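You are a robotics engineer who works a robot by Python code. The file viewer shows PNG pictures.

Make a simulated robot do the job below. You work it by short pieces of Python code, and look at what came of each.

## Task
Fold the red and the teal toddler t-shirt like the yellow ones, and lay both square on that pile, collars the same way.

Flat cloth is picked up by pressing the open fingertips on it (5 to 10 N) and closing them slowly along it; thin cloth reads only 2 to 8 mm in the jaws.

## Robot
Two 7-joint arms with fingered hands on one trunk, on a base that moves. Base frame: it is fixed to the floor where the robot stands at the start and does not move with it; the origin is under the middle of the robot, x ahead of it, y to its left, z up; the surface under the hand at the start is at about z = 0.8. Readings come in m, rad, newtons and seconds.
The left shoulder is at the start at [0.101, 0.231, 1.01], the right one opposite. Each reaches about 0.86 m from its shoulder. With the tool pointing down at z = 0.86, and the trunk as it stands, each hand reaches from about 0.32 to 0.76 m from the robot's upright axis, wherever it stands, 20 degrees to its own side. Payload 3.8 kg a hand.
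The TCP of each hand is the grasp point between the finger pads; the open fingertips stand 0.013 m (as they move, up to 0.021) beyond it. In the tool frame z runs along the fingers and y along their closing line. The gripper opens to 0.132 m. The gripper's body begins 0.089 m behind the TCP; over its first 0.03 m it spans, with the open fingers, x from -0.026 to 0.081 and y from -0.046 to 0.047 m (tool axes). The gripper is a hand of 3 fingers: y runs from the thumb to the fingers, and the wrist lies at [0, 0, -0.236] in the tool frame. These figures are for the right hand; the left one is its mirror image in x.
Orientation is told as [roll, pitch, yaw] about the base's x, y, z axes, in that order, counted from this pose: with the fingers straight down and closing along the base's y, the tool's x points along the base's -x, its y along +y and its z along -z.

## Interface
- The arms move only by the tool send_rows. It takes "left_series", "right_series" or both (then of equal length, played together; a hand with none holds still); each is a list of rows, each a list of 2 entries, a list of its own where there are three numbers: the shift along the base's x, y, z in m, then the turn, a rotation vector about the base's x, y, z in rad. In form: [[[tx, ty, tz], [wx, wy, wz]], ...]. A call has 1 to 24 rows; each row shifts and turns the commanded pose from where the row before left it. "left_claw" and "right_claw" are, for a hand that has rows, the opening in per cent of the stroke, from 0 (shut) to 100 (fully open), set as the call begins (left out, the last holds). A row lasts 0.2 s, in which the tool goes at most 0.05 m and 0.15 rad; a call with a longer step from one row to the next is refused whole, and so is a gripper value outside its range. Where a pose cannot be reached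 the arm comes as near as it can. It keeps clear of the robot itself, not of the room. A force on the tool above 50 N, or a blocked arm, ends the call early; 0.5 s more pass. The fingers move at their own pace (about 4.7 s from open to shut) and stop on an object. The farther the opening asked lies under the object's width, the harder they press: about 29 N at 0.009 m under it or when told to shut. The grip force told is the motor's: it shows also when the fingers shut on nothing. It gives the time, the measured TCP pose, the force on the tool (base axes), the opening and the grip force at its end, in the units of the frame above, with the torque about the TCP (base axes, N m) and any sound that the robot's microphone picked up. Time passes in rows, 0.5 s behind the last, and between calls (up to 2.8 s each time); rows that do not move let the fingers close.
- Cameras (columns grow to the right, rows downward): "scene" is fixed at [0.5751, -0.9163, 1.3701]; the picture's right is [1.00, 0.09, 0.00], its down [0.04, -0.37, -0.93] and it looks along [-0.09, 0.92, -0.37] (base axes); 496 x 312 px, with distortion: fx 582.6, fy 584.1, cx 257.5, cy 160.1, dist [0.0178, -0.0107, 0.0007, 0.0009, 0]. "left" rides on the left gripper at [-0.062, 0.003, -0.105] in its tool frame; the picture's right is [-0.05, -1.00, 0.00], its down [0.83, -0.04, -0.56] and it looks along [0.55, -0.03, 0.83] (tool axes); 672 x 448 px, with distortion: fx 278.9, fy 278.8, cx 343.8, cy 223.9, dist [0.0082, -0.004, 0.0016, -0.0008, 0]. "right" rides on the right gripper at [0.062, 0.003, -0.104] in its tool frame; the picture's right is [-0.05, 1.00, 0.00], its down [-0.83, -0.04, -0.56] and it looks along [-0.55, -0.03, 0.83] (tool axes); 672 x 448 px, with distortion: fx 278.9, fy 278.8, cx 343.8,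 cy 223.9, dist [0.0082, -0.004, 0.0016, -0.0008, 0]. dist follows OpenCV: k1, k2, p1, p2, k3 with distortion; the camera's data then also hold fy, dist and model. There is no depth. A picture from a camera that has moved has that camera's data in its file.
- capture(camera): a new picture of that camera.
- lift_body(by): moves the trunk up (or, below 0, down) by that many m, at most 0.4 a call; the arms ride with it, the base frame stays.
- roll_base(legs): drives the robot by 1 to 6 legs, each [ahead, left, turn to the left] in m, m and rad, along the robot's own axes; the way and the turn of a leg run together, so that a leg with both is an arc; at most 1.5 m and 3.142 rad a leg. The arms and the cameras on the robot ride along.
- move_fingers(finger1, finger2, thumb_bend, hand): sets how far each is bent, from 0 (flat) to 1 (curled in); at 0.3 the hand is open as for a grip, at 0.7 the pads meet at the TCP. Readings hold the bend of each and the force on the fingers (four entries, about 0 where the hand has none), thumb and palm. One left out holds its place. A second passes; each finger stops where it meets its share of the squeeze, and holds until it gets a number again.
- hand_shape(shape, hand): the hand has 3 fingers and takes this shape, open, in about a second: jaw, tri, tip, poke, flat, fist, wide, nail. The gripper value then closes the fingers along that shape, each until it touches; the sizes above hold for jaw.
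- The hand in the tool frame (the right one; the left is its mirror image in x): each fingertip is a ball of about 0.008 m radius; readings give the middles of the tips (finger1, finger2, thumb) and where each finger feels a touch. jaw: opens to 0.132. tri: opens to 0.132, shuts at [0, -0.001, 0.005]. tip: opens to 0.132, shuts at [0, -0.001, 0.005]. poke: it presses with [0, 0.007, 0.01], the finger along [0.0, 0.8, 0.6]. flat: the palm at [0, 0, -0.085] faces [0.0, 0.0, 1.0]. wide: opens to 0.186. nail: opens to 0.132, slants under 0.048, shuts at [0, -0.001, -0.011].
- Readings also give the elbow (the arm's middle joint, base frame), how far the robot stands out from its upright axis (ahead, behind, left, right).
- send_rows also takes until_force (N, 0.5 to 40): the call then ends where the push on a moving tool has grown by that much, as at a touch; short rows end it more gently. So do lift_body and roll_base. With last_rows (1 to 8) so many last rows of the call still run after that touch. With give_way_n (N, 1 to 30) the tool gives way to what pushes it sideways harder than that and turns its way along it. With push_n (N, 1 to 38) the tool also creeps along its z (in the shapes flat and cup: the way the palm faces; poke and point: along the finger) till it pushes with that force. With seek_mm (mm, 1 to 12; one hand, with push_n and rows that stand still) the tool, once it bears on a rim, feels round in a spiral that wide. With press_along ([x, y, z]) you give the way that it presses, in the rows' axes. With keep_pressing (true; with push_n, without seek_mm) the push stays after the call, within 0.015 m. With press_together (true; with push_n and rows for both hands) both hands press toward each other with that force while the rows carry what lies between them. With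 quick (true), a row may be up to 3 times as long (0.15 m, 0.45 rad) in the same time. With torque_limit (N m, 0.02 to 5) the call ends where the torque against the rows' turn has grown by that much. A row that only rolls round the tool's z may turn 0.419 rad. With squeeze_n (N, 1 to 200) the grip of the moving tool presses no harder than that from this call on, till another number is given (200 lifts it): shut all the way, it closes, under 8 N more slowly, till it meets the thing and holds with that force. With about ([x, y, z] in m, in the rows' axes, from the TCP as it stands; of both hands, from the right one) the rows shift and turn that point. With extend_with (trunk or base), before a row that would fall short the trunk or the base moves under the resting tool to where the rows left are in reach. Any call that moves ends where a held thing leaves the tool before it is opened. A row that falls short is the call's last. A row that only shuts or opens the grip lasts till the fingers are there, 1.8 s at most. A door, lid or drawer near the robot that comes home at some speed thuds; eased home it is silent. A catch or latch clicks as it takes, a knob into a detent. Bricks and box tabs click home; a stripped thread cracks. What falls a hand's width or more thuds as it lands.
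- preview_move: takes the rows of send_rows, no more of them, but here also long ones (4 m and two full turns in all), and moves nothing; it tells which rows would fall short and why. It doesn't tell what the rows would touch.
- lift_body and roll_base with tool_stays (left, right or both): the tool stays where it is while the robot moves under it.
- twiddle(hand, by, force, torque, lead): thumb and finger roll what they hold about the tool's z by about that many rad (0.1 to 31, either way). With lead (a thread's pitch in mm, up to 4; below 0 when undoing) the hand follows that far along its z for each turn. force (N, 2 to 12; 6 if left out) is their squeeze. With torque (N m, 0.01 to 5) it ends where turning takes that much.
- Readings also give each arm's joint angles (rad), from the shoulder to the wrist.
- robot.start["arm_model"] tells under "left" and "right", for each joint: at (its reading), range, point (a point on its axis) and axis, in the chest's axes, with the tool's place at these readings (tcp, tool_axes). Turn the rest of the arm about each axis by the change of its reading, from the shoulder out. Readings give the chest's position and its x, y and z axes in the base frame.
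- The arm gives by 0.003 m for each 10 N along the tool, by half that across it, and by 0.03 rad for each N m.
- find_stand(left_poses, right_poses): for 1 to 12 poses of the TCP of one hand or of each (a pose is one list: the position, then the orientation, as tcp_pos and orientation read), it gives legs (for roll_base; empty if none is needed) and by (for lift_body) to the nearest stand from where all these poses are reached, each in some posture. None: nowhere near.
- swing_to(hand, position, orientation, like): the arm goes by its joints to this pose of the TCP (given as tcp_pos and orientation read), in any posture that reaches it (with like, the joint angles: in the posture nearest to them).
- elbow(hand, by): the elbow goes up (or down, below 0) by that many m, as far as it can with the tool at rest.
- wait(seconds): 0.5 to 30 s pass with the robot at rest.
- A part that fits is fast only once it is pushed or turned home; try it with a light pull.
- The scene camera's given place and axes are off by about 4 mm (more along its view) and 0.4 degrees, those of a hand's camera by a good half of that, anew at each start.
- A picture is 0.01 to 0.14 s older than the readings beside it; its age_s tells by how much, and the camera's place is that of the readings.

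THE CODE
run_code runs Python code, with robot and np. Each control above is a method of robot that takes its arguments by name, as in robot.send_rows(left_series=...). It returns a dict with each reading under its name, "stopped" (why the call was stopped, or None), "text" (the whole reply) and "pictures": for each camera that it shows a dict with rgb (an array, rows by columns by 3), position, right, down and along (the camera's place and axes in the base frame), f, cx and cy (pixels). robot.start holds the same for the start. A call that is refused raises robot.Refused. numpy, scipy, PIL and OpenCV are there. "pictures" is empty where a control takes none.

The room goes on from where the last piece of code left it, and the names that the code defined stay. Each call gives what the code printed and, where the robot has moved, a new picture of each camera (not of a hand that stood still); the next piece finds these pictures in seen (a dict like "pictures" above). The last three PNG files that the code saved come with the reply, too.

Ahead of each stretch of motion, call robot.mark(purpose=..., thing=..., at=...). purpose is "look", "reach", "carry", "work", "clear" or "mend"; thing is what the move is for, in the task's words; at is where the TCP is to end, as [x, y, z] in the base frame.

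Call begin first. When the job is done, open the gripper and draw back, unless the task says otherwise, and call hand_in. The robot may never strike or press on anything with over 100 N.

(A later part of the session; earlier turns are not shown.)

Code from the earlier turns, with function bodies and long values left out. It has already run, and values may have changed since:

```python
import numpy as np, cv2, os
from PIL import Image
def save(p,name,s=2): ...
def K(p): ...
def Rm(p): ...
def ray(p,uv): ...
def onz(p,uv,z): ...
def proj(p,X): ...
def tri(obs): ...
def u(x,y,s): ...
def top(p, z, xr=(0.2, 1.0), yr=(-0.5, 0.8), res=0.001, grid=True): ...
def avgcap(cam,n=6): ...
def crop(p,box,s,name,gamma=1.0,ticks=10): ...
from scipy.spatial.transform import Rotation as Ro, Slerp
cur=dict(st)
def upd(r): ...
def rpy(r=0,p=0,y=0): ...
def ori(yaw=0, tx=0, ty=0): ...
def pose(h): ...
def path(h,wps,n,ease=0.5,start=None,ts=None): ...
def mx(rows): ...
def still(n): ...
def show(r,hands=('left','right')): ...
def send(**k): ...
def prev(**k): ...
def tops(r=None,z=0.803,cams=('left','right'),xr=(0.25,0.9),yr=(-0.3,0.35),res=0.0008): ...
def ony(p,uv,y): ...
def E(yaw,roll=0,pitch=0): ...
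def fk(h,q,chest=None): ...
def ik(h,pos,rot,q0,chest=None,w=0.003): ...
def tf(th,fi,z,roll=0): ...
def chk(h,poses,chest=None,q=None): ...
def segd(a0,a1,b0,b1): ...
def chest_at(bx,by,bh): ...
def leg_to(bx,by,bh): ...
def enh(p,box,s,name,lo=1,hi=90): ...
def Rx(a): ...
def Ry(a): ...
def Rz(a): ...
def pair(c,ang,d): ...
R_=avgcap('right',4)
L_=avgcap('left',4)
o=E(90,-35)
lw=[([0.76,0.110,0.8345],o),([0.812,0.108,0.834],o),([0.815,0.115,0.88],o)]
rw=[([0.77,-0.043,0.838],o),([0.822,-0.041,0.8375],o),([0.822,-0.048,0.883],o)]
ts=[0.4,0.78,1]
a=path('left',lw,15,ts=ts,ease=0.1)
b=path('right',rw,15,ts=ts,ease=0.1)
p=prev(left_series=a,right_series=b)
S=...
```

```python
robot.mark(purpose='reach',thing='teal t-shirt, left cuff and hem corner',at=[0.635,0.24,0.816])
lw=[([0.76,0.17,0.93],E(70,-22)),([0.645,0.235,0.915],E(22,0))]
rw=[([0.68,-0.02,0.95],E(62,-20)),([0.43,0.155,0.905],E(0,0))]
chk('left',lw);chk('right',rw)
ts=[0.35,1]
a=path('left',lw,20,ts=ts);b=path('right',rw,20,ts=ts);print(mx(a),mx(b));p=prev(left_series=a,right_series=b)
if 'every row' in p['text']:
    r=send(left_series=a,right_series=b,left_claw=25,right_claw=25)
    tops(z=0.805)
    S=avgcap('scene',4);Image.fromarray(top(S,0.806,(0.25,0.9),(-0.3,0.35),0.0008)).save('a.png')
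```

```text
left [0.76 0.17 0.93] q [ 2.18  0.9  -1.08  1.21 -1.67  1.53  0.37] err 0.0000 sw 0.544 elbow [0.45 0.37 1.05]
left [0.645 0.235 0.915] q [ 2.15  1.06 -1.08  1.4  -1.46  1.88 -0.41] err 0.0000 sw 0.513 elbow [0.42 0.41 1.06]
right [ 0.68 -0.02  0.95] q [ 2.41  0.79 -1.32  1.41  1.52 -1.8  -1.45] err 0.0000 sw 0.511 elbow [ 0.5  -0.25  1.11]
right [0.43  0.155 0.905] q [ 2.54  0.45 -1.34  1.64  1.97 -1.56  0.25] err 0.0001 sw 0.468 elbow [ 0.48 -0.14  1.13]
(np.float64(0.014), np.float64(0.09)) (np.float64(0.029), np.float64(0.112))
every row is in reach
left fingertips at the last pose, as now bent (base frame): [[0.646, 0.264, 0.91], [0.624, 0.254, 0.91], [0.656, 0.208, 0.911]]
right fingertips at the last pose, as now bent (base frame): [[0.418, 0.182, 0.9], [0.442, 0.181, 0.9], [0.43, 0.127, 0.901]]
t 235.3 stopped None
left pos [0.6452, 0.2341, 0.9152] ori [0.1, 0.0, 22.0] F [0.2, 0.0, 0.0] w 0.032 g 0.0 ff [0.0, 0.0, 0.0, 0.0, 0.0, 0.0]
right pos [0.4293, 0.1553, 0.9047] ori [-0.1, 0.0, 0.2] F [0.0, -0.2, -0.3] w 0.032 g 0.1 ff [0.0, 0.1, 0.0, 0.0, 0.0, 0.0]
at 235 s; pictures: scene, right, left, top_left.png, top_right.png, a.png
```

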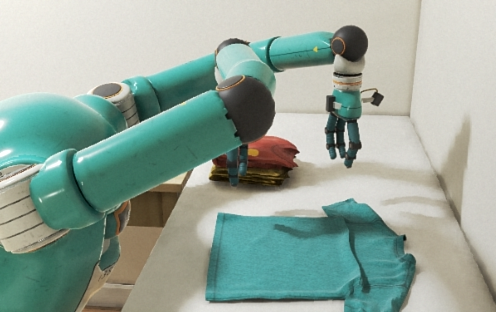

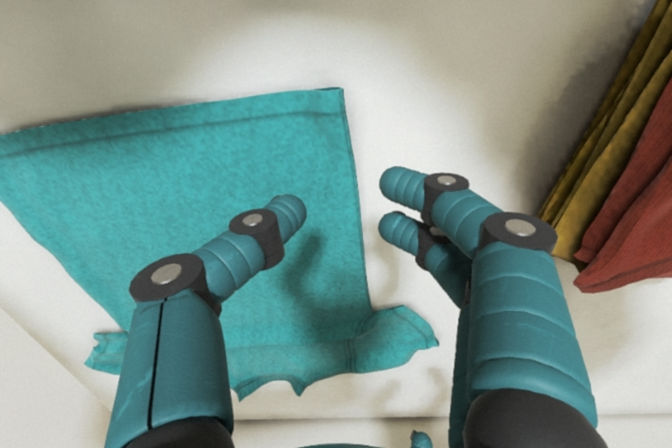

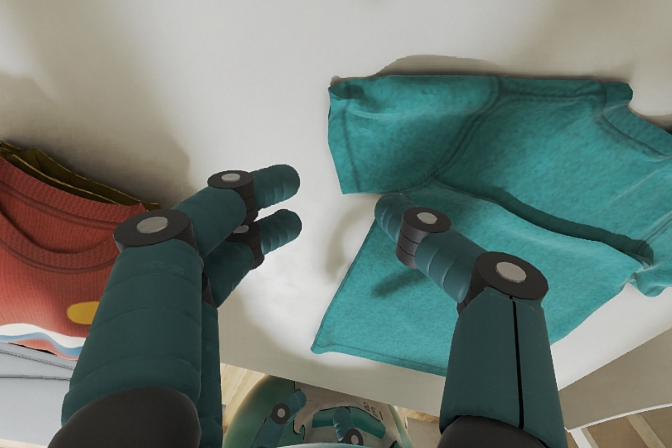

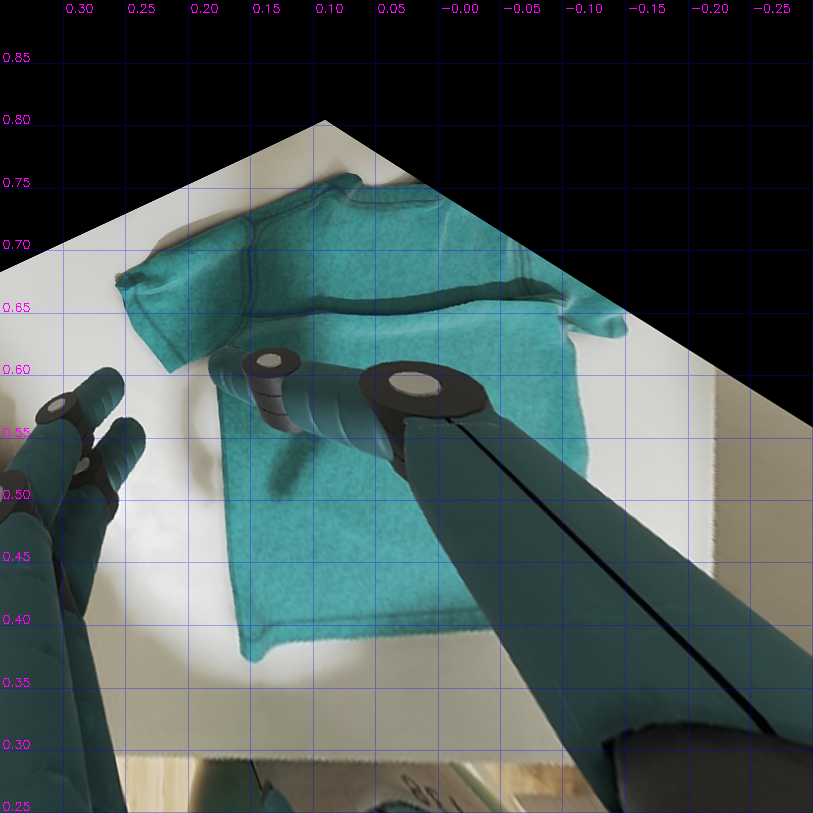

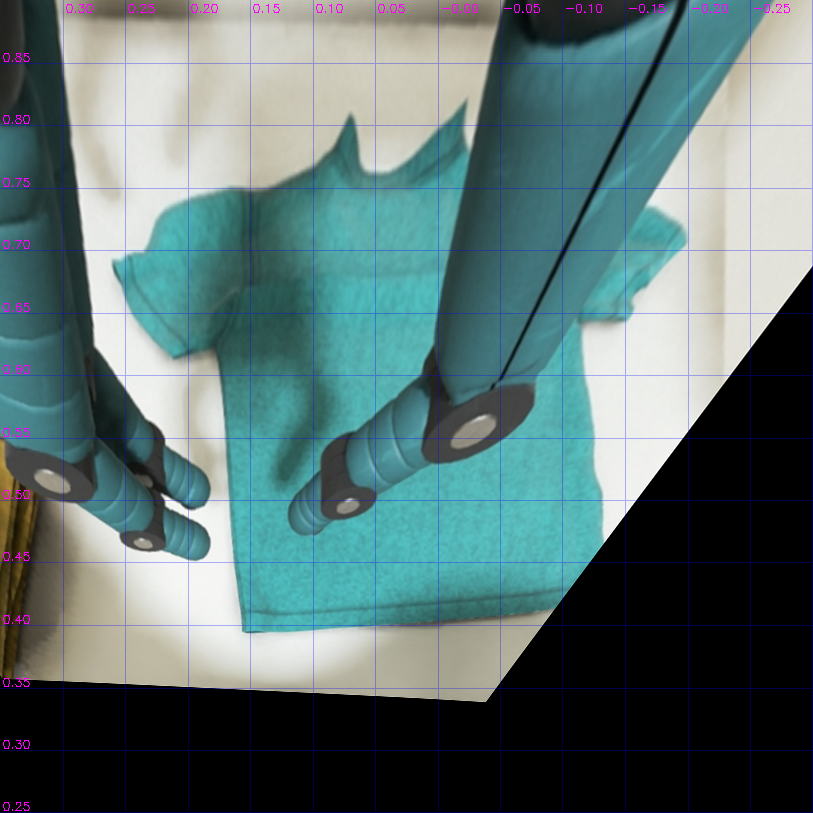

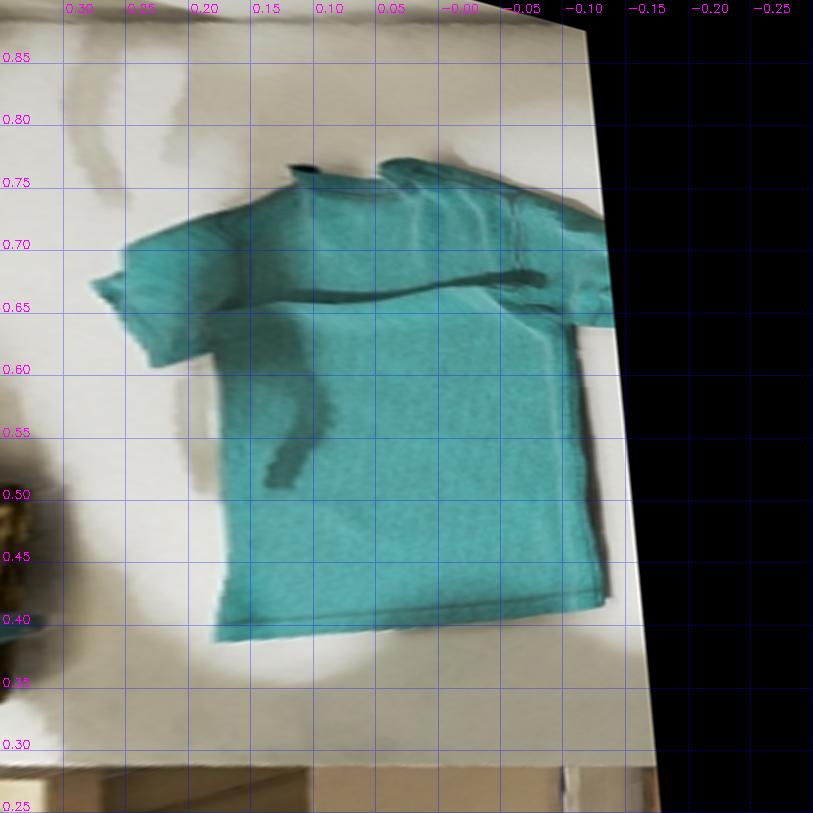

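```python
a=path('left',[([0.654,0.235,0.8195],E(30,0))],7);b=path('right',[([0.420,0.1495,0.8225],E(5,0))],7)
r=send(left_series=a,right_series=b)
r=send(left_series=still(6),right_series=still(6),push_n=7)
print(r['left_moment'],r['right_moment'])
```

```text
t 237.2 stopped None
left pos [0.6538, 0.2356, 0.8194] ori [0.1, 0.2, 30.0] F [0.2, 0.0, 0.4] w 0.032 g 0.0 ff [0.0, 0.1, 0.1, 0.0, 0.0, 0.0]
right pos [0.4204, 0.1493, 0.8225] ori [0.3, 0.0, 4.9] F [0.0, -0.1, -0.3] w 0.032 g 0.1 ff [0.0, 0.0, 0.1, 0.1, 0.0, 0.1]
t 238.5 stopped None
left pos [0.654, 0.2345, 0.8146] ori [-0.4, 0.1, 30.4] F [0.0, 0.4, 6.7] w 0.032 g 0.0 ff [0.0, 0.0, 0.0, 0.1, 0.0, 0.0]
right pos [0.4201, 0.1487, 0.8167] ori [0.0, -0.1, 4.8] F [1.0, -0.4, 7.1] w 0.0328 g 0.1 ff [0.1, 0.1, 0.0, 0.0, 0.1, 0.0]
[-0.18, -0.07, 0.01] [-0.2, -0.08, 0.04]
at 239 s; pictures: scene, right, left
```

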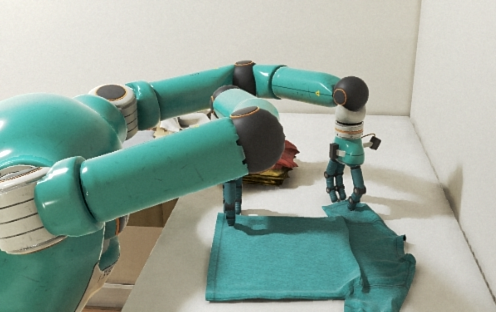

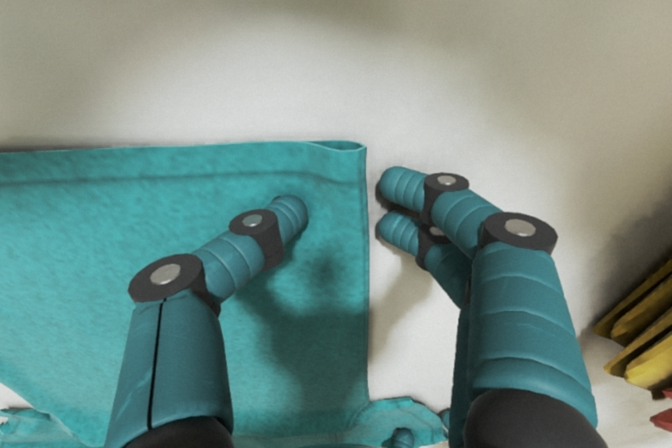

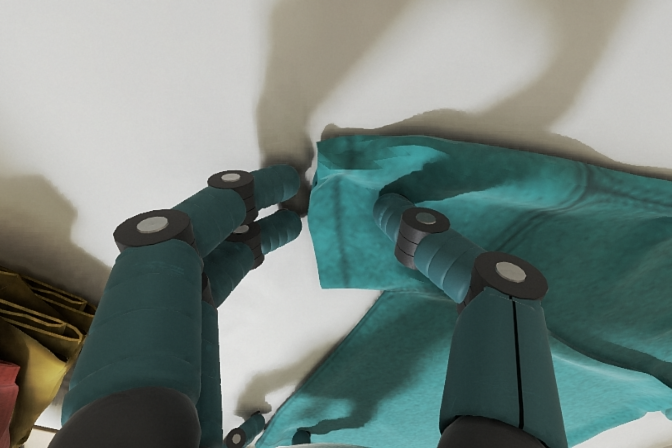

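```python
robot.mark(purpose='work',thing='teal t-shirt, pinch the left side',at=[0.662,0.221,0.815])
def closing(yaw,sgn,droll,step=0.0026,n=6):
    d=sgn*np.array([-np.sin(np.radians(yaw)),np.cos(np.radians(yaw)),0])*step
    ax=np.array([np.cos(np.radians(yaw)),np.sin(np.radians(yaw)),0])*np.radians(droll)
    rows=[[d.tolist(),[0,0,0]] for i in range(n)]+still(3)
    rows[0][1]=ax.tolist(); rows[0][0][2]=-abs(np.radians(droll))*0.024
    return rows
r=send(left_series=closing(30,-1,-1.8),right_series=closing(5,-1,-1.8),push_n=7,left_claw=0,right_claw=0,squeeze_n=12)
print(r['left_fingertips'],r['right_fingertips'])
R_=avgcap('right',3);L_=avgcap('left',3)
enh(R_,(260,120,440,330),4,'a.png');enh(L_,(260,110,460,330),4,'b.png')
```

```text
t 240.8 stopped None
left pos [0.6614, 0.2208, 0.815] ori [-2.1, -0.2, 30.3] F [0.9, -0.3, 6.5] w 0.0 g 11.7 ff [0.1, 0.0, 0.0, 0.0, 0.0, 0.0]
right pos [0.4213, 0.1342, 0.8174] ori [-1.4, -0.1, 4.9] F [0.5, 1.4, 5.9] w 0.0 g 12.0 ff [0.1, 1.2, 0.1, 0.0, 0.0, 0.0]
[[-0.0117, 0.0058, 0.0066], [0.0113, 0.0067, 0.0055], [0.0002, -0.0085, 0.0035]] [[0.0119, 0.0053, 0.0059], [-0.0119, 0.0042, 0.0062], [0.0003, -0.0091, 0.0037]]
at 241 s; pictures: scene, right, left, a.png, b.png
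```

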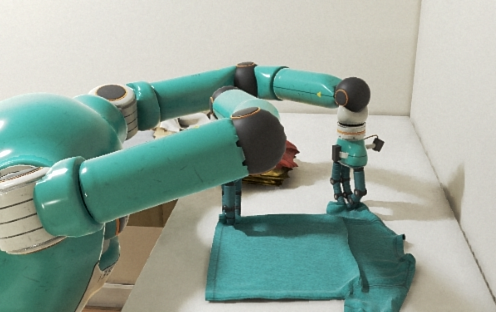

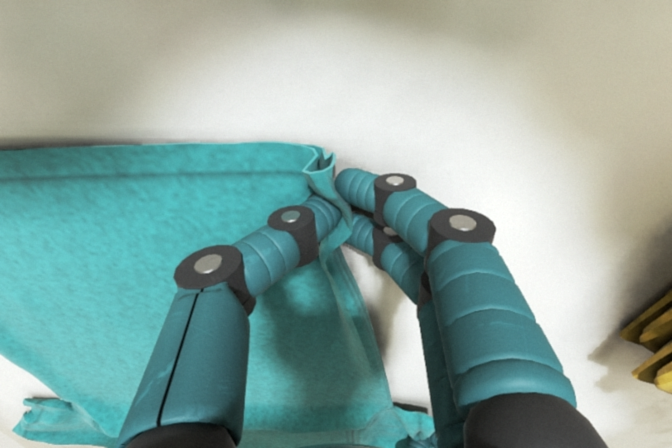

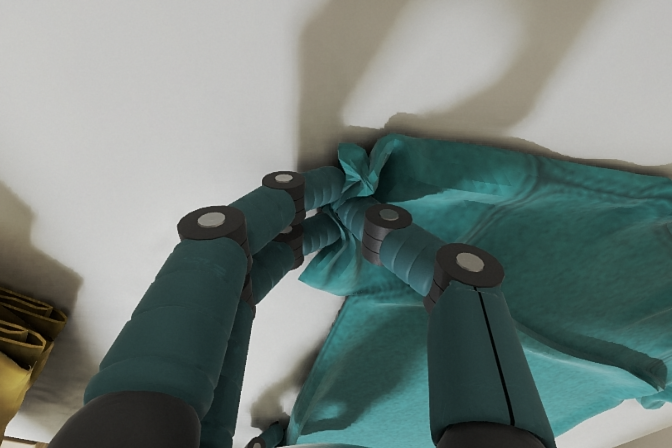

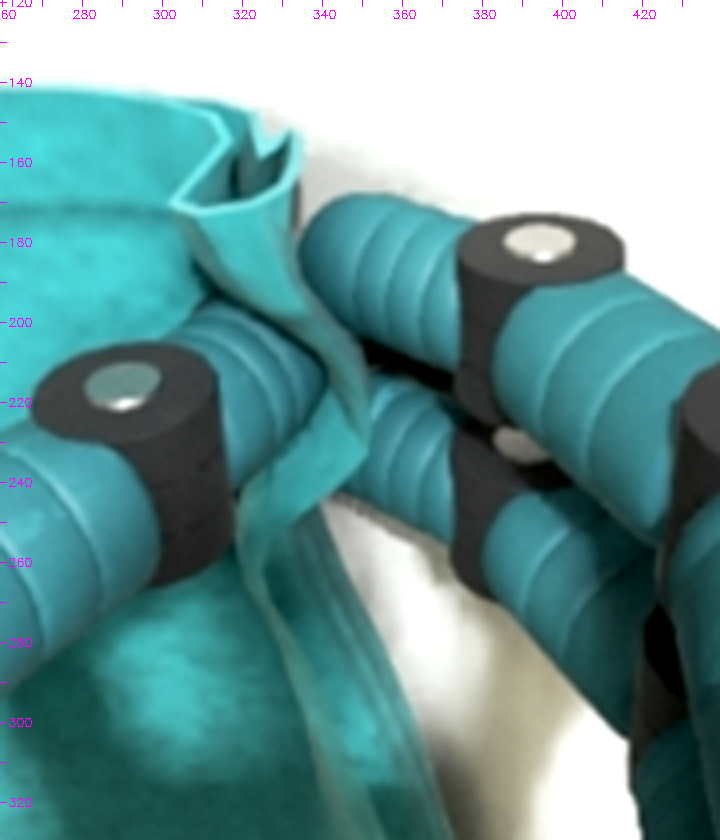

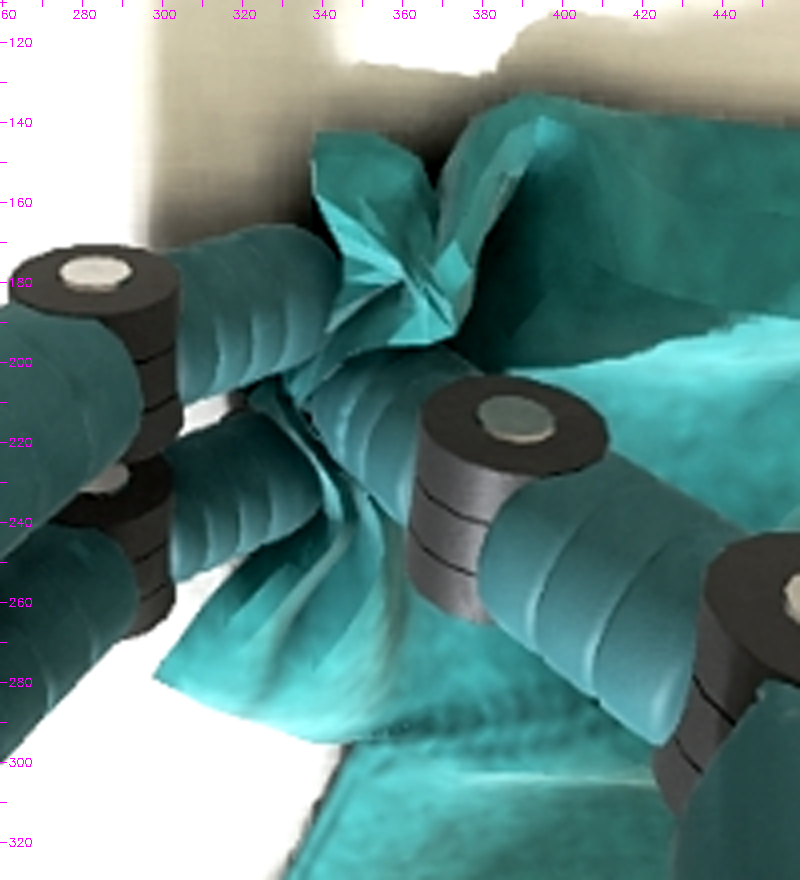

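```python
robot.mark(purpose='work',thing='teal t-shirt, fold the left side in',at=[0.677,0.025,0.835])
ts=[0.25,0.5,0.75,1]
lw=[([0.664,0.186,0.872],E(18,5)),([0.669,0.118,0.90],E(4,12)),([0.675,0.055,0.878],E(-9,19)),([0.677,0.026,0.836],E(-20,25))]
rw=[([0.422,0.124,0.838],E(5,6)),([0.424,0.10,0.849],E(5,14)),([0.426,0.078,0.842],E(5,22)),([0.427,0.068,0.829],E(5,28))]
chk('left',lw);chk('right',rw)
a=path('left',lw,16,ts=ts);b=path('right',rw,16,ts=ts)
print(mx(a),mx(b));p=prev(left_series=a,right_series=b)
if 'every row' in p['text']:
    r=send(left_series=a,right_series=b)
    tops(z=0.81)
```

```text
left [0.664 0.186 0.872] q [ 2.2   0.89 -1.26  1.29 -1.48  1.81 -0.44] err 0.0000 sw 0.532 elbow [0.45 0.36 1.06]
left [0.669 0.118 0.9  ] q [ 2.32  0.65 -1.31  1.09 -1.52  1.91 -0.64] err 0.0000 sw 0.560 elbow [0.47 0.28 1.08]
left [0.675 0.055 0.878] q [ 2.36  0.42 -1.39  0.94 -1.61  1.89 -0.82] err 0.0000 sw 0.580 elbow [0.47 0.2  1.07]
left [0.677 0.026 0.836] q [ 2.33  0.31 -1.47  0.94 -1.7   1.82 -0.92] err 0.0000 sw 0.579 elbow [0.47 0.17 1.05]
right [0.422 0.124 0.838] q [ 2.38  0.58 -1.37  1.92  1.8  -1.39  0.27] err 0.0000 sw 0.404 elbow [ 0.5  -0.19  1.09]
right [0.424 0.1   0.849] q [ 2.32  0.75 -1.32  2.08  1.76 -1.29  0.27] err 0.0000 sw 0.365 elbow [ 0.5  -0.25  1.08]
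right [0.426 0.078 0.842] q [ 2.22  0.91 -1.29  2.22  1.69 -1.17  0.25] err 0.0000 sw 0.329 elbow [ 0.5  -0.3   1.06]
right [0.427 0.068 0.829] q [ 2.13  1.   -1.28  2.3   1.61 -1.06  0.23] err 0.0000 sw 0.308 elbow [ 0.49 -0.34  1.04]
(np.float64(0.0252), np.float64(0.087)) (np.float64(0.0092), np.float64(0.045))
every row is in reach
left fingertips at the last pose, as now bent (base frame): [[0.691, 0.03, 0.83], [0.668, 0.037, 0.831], [0.675, 0.021, 0.825]]
right fingertips at the last pose, as now bent (base frame): [[0.415, 0.073, 0.823], [0.439, 0.075, 0.823], [0.428, 0.061, 0.818]]
t 244.6 stopped None
left pos [0.677, 0.027, 0.8329] ori [25.0, 0.2, -19.9] F [0.0, 0.2, 0.6] w 0.0 g 12.0 ff [0.1, 0.0, 0.0, 0.1, 0.0, 0.0]
right pos [0.4274, 0.0668, 0.8259] ori [27.8, -0.1, 5.2] F [-0.6, 1.2, 0.0] w 0.0 g 11.8 ff [0.0, 0.0, 0.0, 0.0, 0.1, 0.0]
at 245 s; pictures: scene, right, left, top_left.png, top_right.png
```

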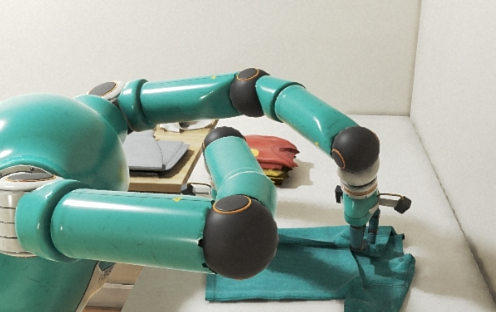

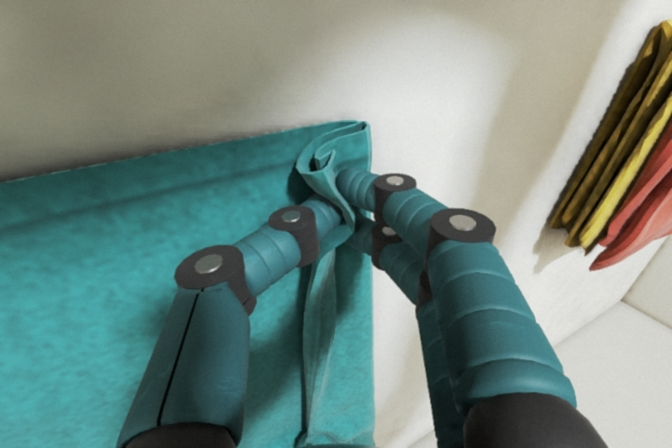

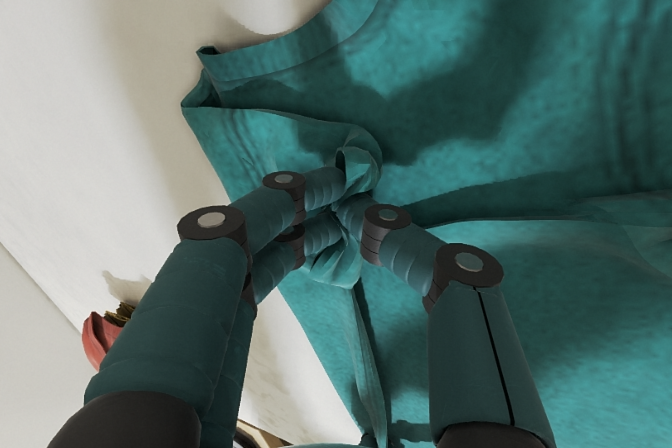

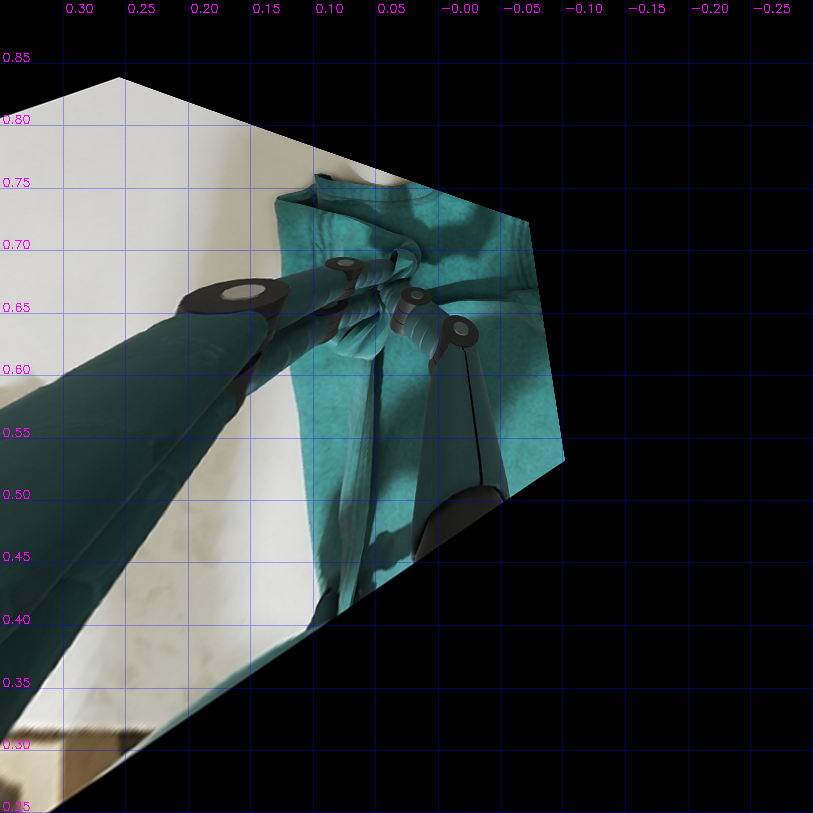

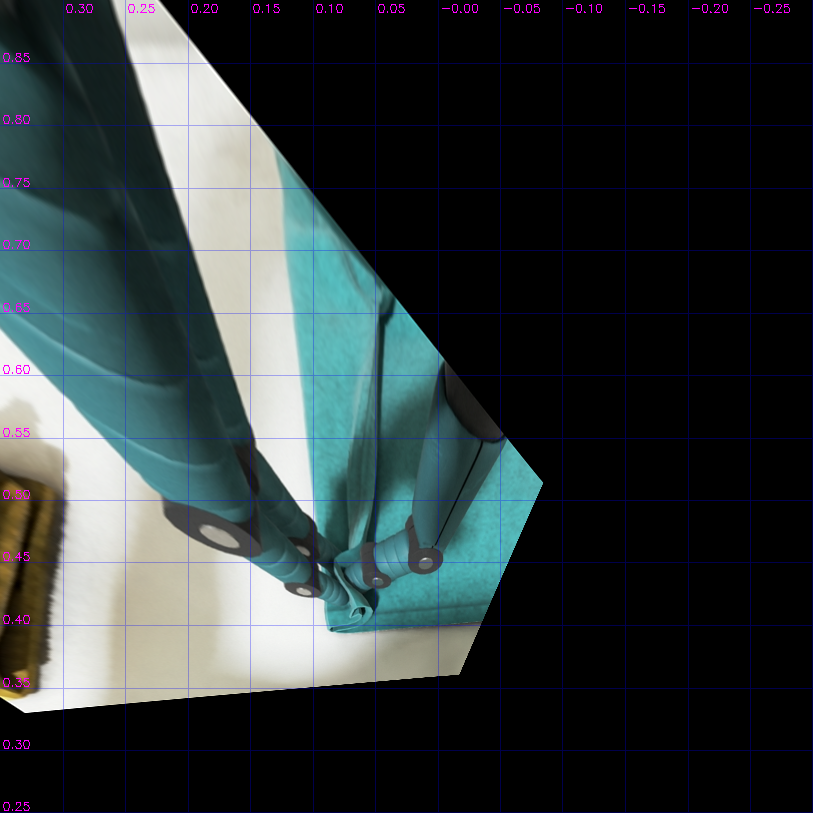

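```python
show(cur)
print(cur['text'][:3000])
```

```text
t 244.6 stopped None
left pos [0.677, 0.027, 0.8329] ori [25.0, 0.2, -19.9] F [0.0, 0.2, 0.6] w 0.0 g 12.0 ff [0.1, 0.0, 0.0, 0.1, 0.0, 0.0]
right pos [0.4274, 0.0668, 0.8259] ori [27.8, -0.1, 5.2] F [-0.6, 1.2, 0.0] w 0.0 g 11.8 ff [0.0, 0.0, 0.0, 0.0, 0.1, 0.0]
clock: 244.6
left_tcp_pos: [0.677, 0.027, 0.8329]
left_orientation: [0.437, 0.003, -0.347]
left_wrist_force: [0.0, 0.2, 0.6]
left_moment: [-0.06, 0.02, 0.01]
left_width: 0.0
left_grip_force: 12.0
left_shape: jaw
left_bend: [0.71, 0.71, 0.7]
left_finger forces: [0.1, 0.0, 0.0, 0.1, 0.0, 0.0]
left_fingertips: [[-0.0117, 0.0058, 0.0066], [0.0115, 0.0045, 0.005], [0.0001, -0.0084, 0.0043]]
left_joint angles: [2.396, 0.316, -1.62, 0.942, -1.552, 1.742, -0.913]
left_elbow: [0.4641, 0.1711, 1.067]
right_tcp_pos: [0.4274, 0.0668, 0.8259]
right_orientation: [0.485, -0.002, 0.091]
right_wrist_force: [-0.6, 1.2, 0.0]
right_moment: [-0.13, -0.12, -0.05]
right_width: 0.0
right_grip_force: 11.8
right_shape: jaw
right_bend: [0.71, 0.71, 0.7]
right_finger forces: [0.0, 0.0, 0.0, 0.0, 0.1, 0.0]
right_fingertips: [[0.0119, 0.0053, 0.0059], [-0.0119, 0.0042, 0.0062], [0.0003, -0.0091, 0.0037]]
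right_joint angles: [2.114, 1.002, -1.272, 2.304, 1.6, -1.068, 0.227]
right_elbow: [0.4932, -0.3369, 1.0389]
left joints allow a turn about the tool's z of: [2.094, -3.84]
right joints allow a turn about the tool's z of: [2.793, -3.142]
trunk travel left (down, up): [-0.292, 0.19]
robot x, y, heading: [0.0698, 0.0028, 0.081]
stands out: [0.67, 0.29, 0.31, 0.42]
chest position: [0.1264, 0.0044, 0.994]
chest axes: [[0.836, 0.0667, -0.5447], [-0.0796, 0.9968, 0.0], [0.543, 0.0434, 0.8386]]
at 245 s; pictures: none, as the robot has not moved
```

```python
for c in ('scene','left','right'):
    p=avgcap(c,3); globals()['last_'+c]=p
    im=Image.fromarray(p['rgb'])
    if c=='scene': im=im.resize((992,624),Image.LANCZOS)
    else: im=im.resize((1008,672),Image.LANCZOS)
    im.save('v_%s.png'%c)
```

```text
at 245 s; pictures: v_scene.png, v_left.png, v_right.png
```

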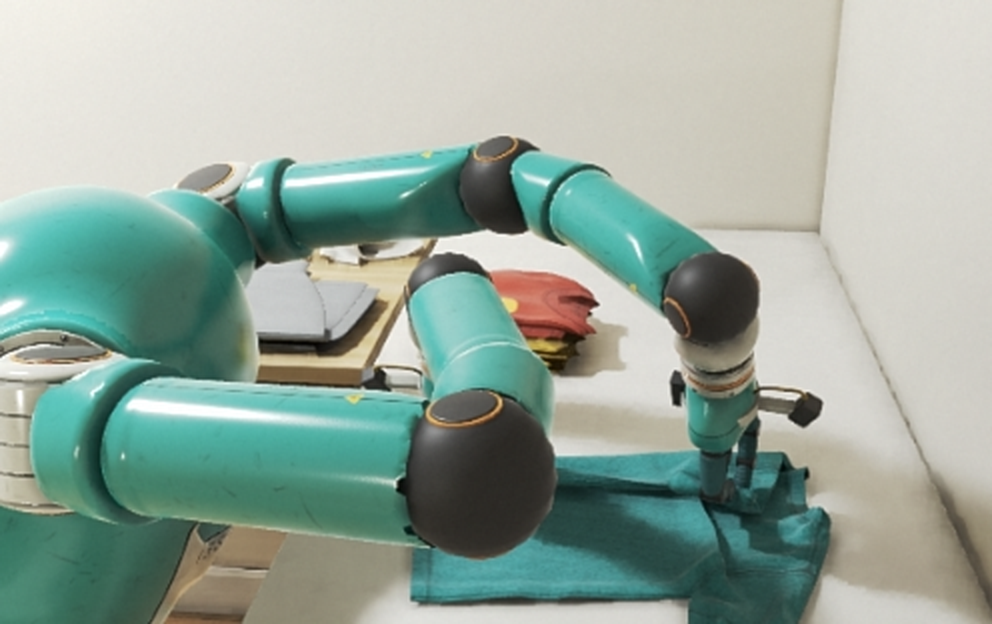

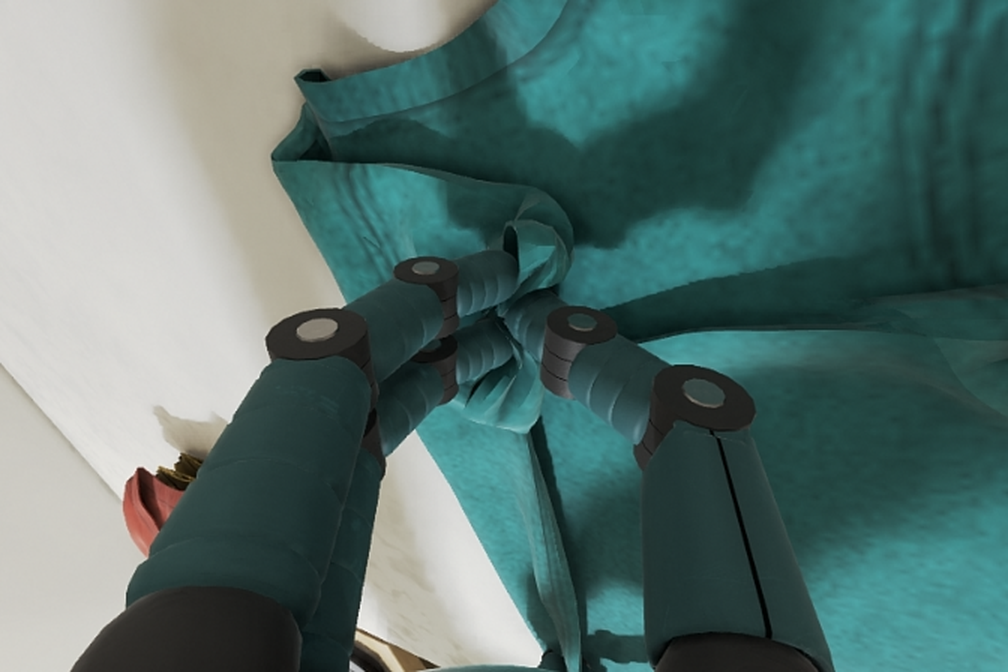

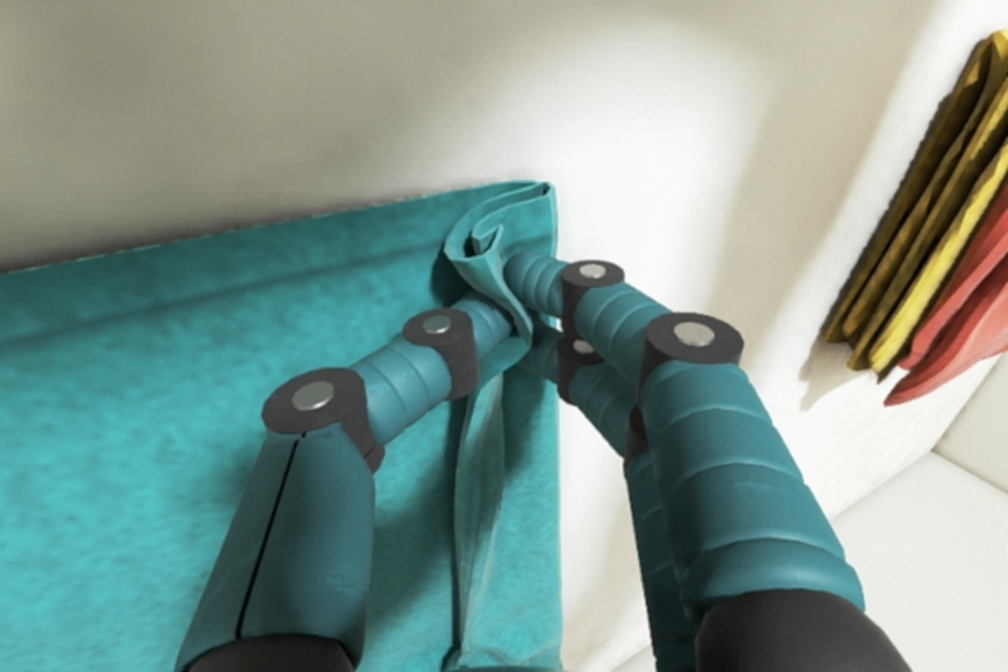

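```python
R0=Ro.from_matrix(np.diag([-1.,1.,-1.]))
def tcp_from_tip(f,R,yf): return np.array(f)-(R*R0).apply([0,yf,0.005])
def tip_now(h,yf):
    p,R=pose(h); return p+(R*R0).apply([0,yf,0.005])
def release_rows(h,yaw,sgn,zdown,travel,n=14,rolls=(12,2,-3,-3),lift=0.03,up=0.008):
    # sgn +1: fingers are the outer side ; -1: thumb is the outer side
    f=tip_now(h,sgn*0.006)
    d=-sgn*np.array([-np.sin(np.radians(yaw)),np.cos(np.radians(yaw)),0])
    W=[]
    fs=[f+[0,0,up]+0.002*d, f+[0,0,up]+0.6*travel*d, np.r_[(f+travel*d)[:2],zdown], np.r_[(f+(travel+0.002)*d)[:2],zdown+lift]]
    for q,ro in zip(fs,rolls):
        R=E(yaw,sgn*ro); W.append((tcp_from_tip(q,R,sgn*0.0245),R))
    return W
WL=release_rows('left',-20,1,0.8205,0.028)
WR=release_rows('right',5,1,0.819,0.030)
for w in WL+WR: print(np.round(w[0],4),np.round(w[1].as_euler('xyz',degrees=True),1))
ts=[0.3,0.55,0.78,1]
L=path('left',WL,14,ease=0,ts=ts); Rr=path('right',WR,14,ease=0,ts=ts)
print(mx(L),mx(Rr))
print(prev(left_series=L,right_series=Rr)['text'][:400])
```

```text
[0.6703 0.0087 0.8387] [ 12.   0. -20.]
[ 0.6654 -0.0049  0.8431] [  2.   0. -20.]
[ 0.6617 -0.015   0.8268] [ -3.   0. -20.]
[ 0.661  -0.0168  0.8568] [ -3.   0. -20.]
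[0.4291 0.0475 0.8321] [12.  0.  5.]
[0.4304 0.0319 0.8364] [2. 0. 5.]
[0.4314 0.0204 0.8253] [-3.  0.  5.]
[0.4316 0.0184 0.8553] [-3.  0.  5.]
(np.float64(0.0152), np.float64(0.054)) (np.float64(0.0148), np.float64(0.066))
every row is in reach
left fingertips at the last pose, as now bent (base frame): [[0.674, -0.016, 0.851], [0.651, -0.008, 0.852], [0.658, -0.024, 0.853]]
right fingertips at the last pose, as now bent (base frame): [[0.419, 0.022, 0.849], [0.443, 0.023, 0.849], [0.432, 0.01, 0.852]]
every row is in reach
left fingertips at the last pose, as now bent (base frame): [[0.674, -0.016, 0.851], [0.651, -0.008, 0.852], [0.658, -0.024, 0.853]]
right fingertips at the last pose, as now bent (base frame): [[0.419, 0.022, 0.849], [0.443, 0.023, 0.849], [0.432, 0.01, 0.852]]
at 245 s; pictures: scene
```

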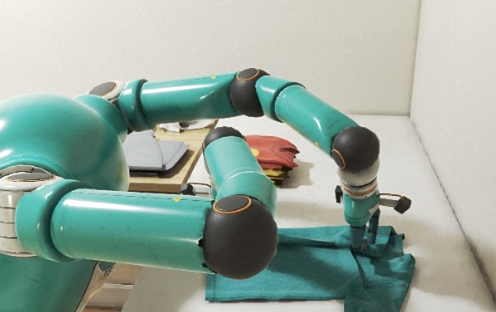

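```python
ts=[0.36,0.58,0.8,1]
L=path('left',WL,16,ease=0,ts=ts); Rr=path('right',WR,16,ease=0,ts=ts)
robot.mark(purpose='clear',thing='teal t-shirt',at=[0.661,-0.017,0.857])
r=send(left_series=L,right_series=Rr,left_claw=25,right_claw=25,squeeze_n=200)
tops(z=0.806)
```

```text
t 248.3 stopped None
left pos [0.6615, -0.0172, 0.857] ori [-2.8, 0.0, -20.0] F [0.1, 0.0, 0.6] w 0.0335 g 0.2 ff [0.0, 0.1, 0.0, 0.0, 0.0, 0.0]
right pos [0.431, 0.0191, 0.8557] ori [-2.9, 0.1, 4.7] F [0.0, -0.2, -0.5] w 0.0335 g 0.1 ff [0.0, 0.0, 0.0, 0.0, 0.0, 0.0]
at 248 s; pictures: scene, right, left, top_left.png, top_right.png
```

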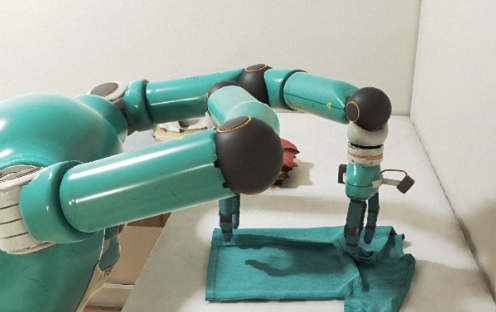

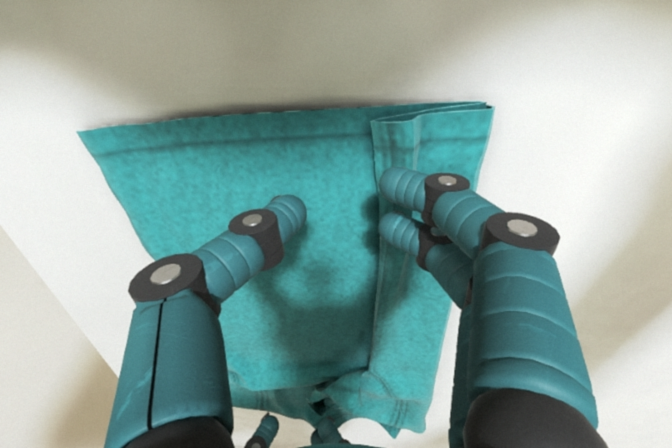

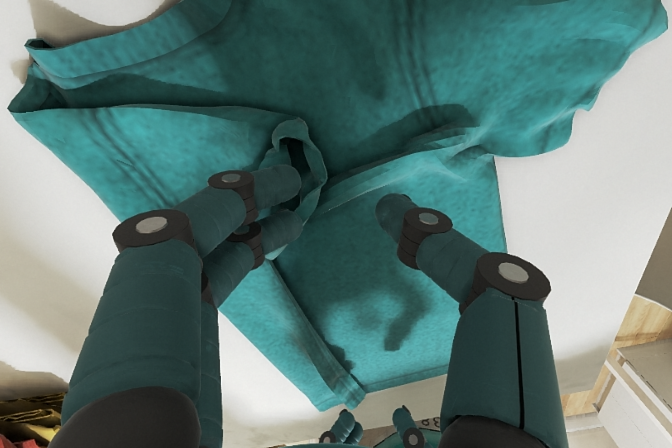

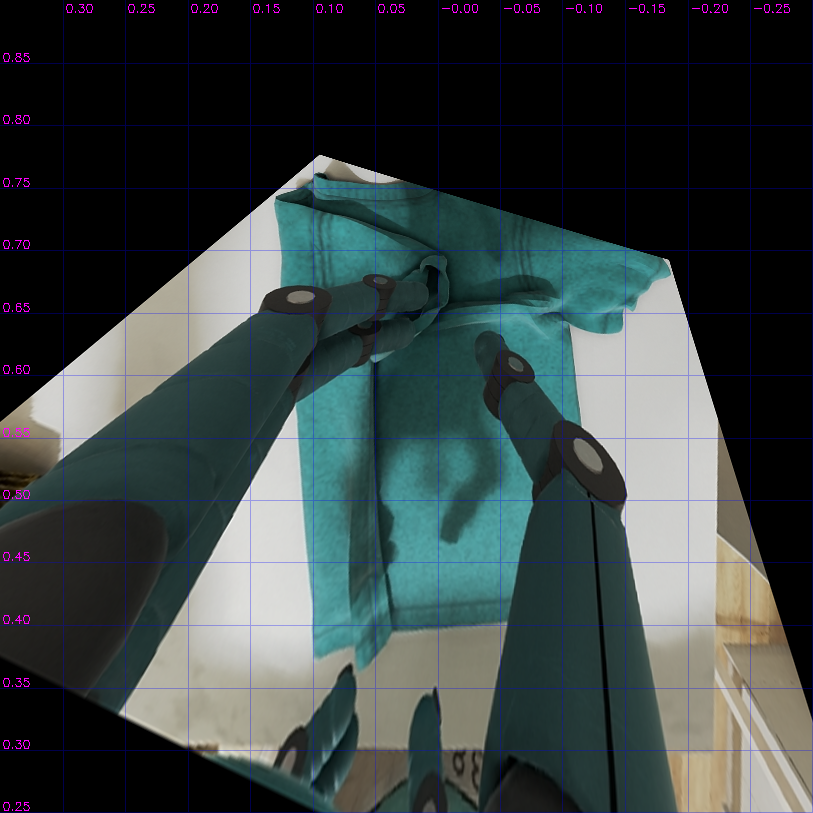

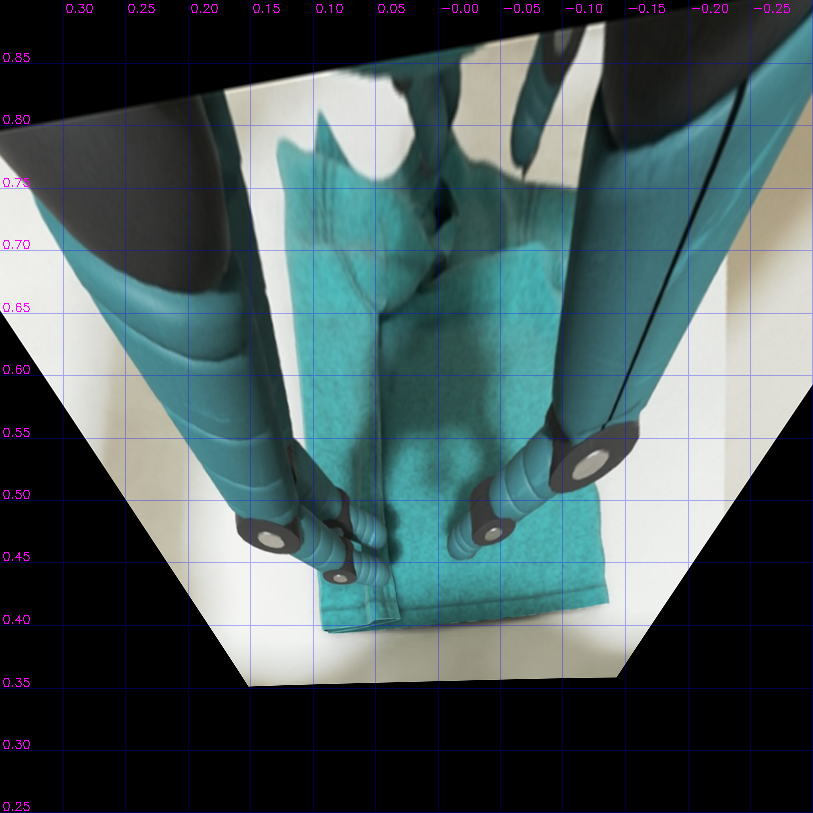

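```python
ps=avgcap('scene',6)
crop(ps,(190,200,440,312),4,'c1.png',0.8)
crop(last_left,(150,0,672,280),2,'c2.png',0.7)
```

```text
at 248 s; pictures: c1.png, c2.png
```

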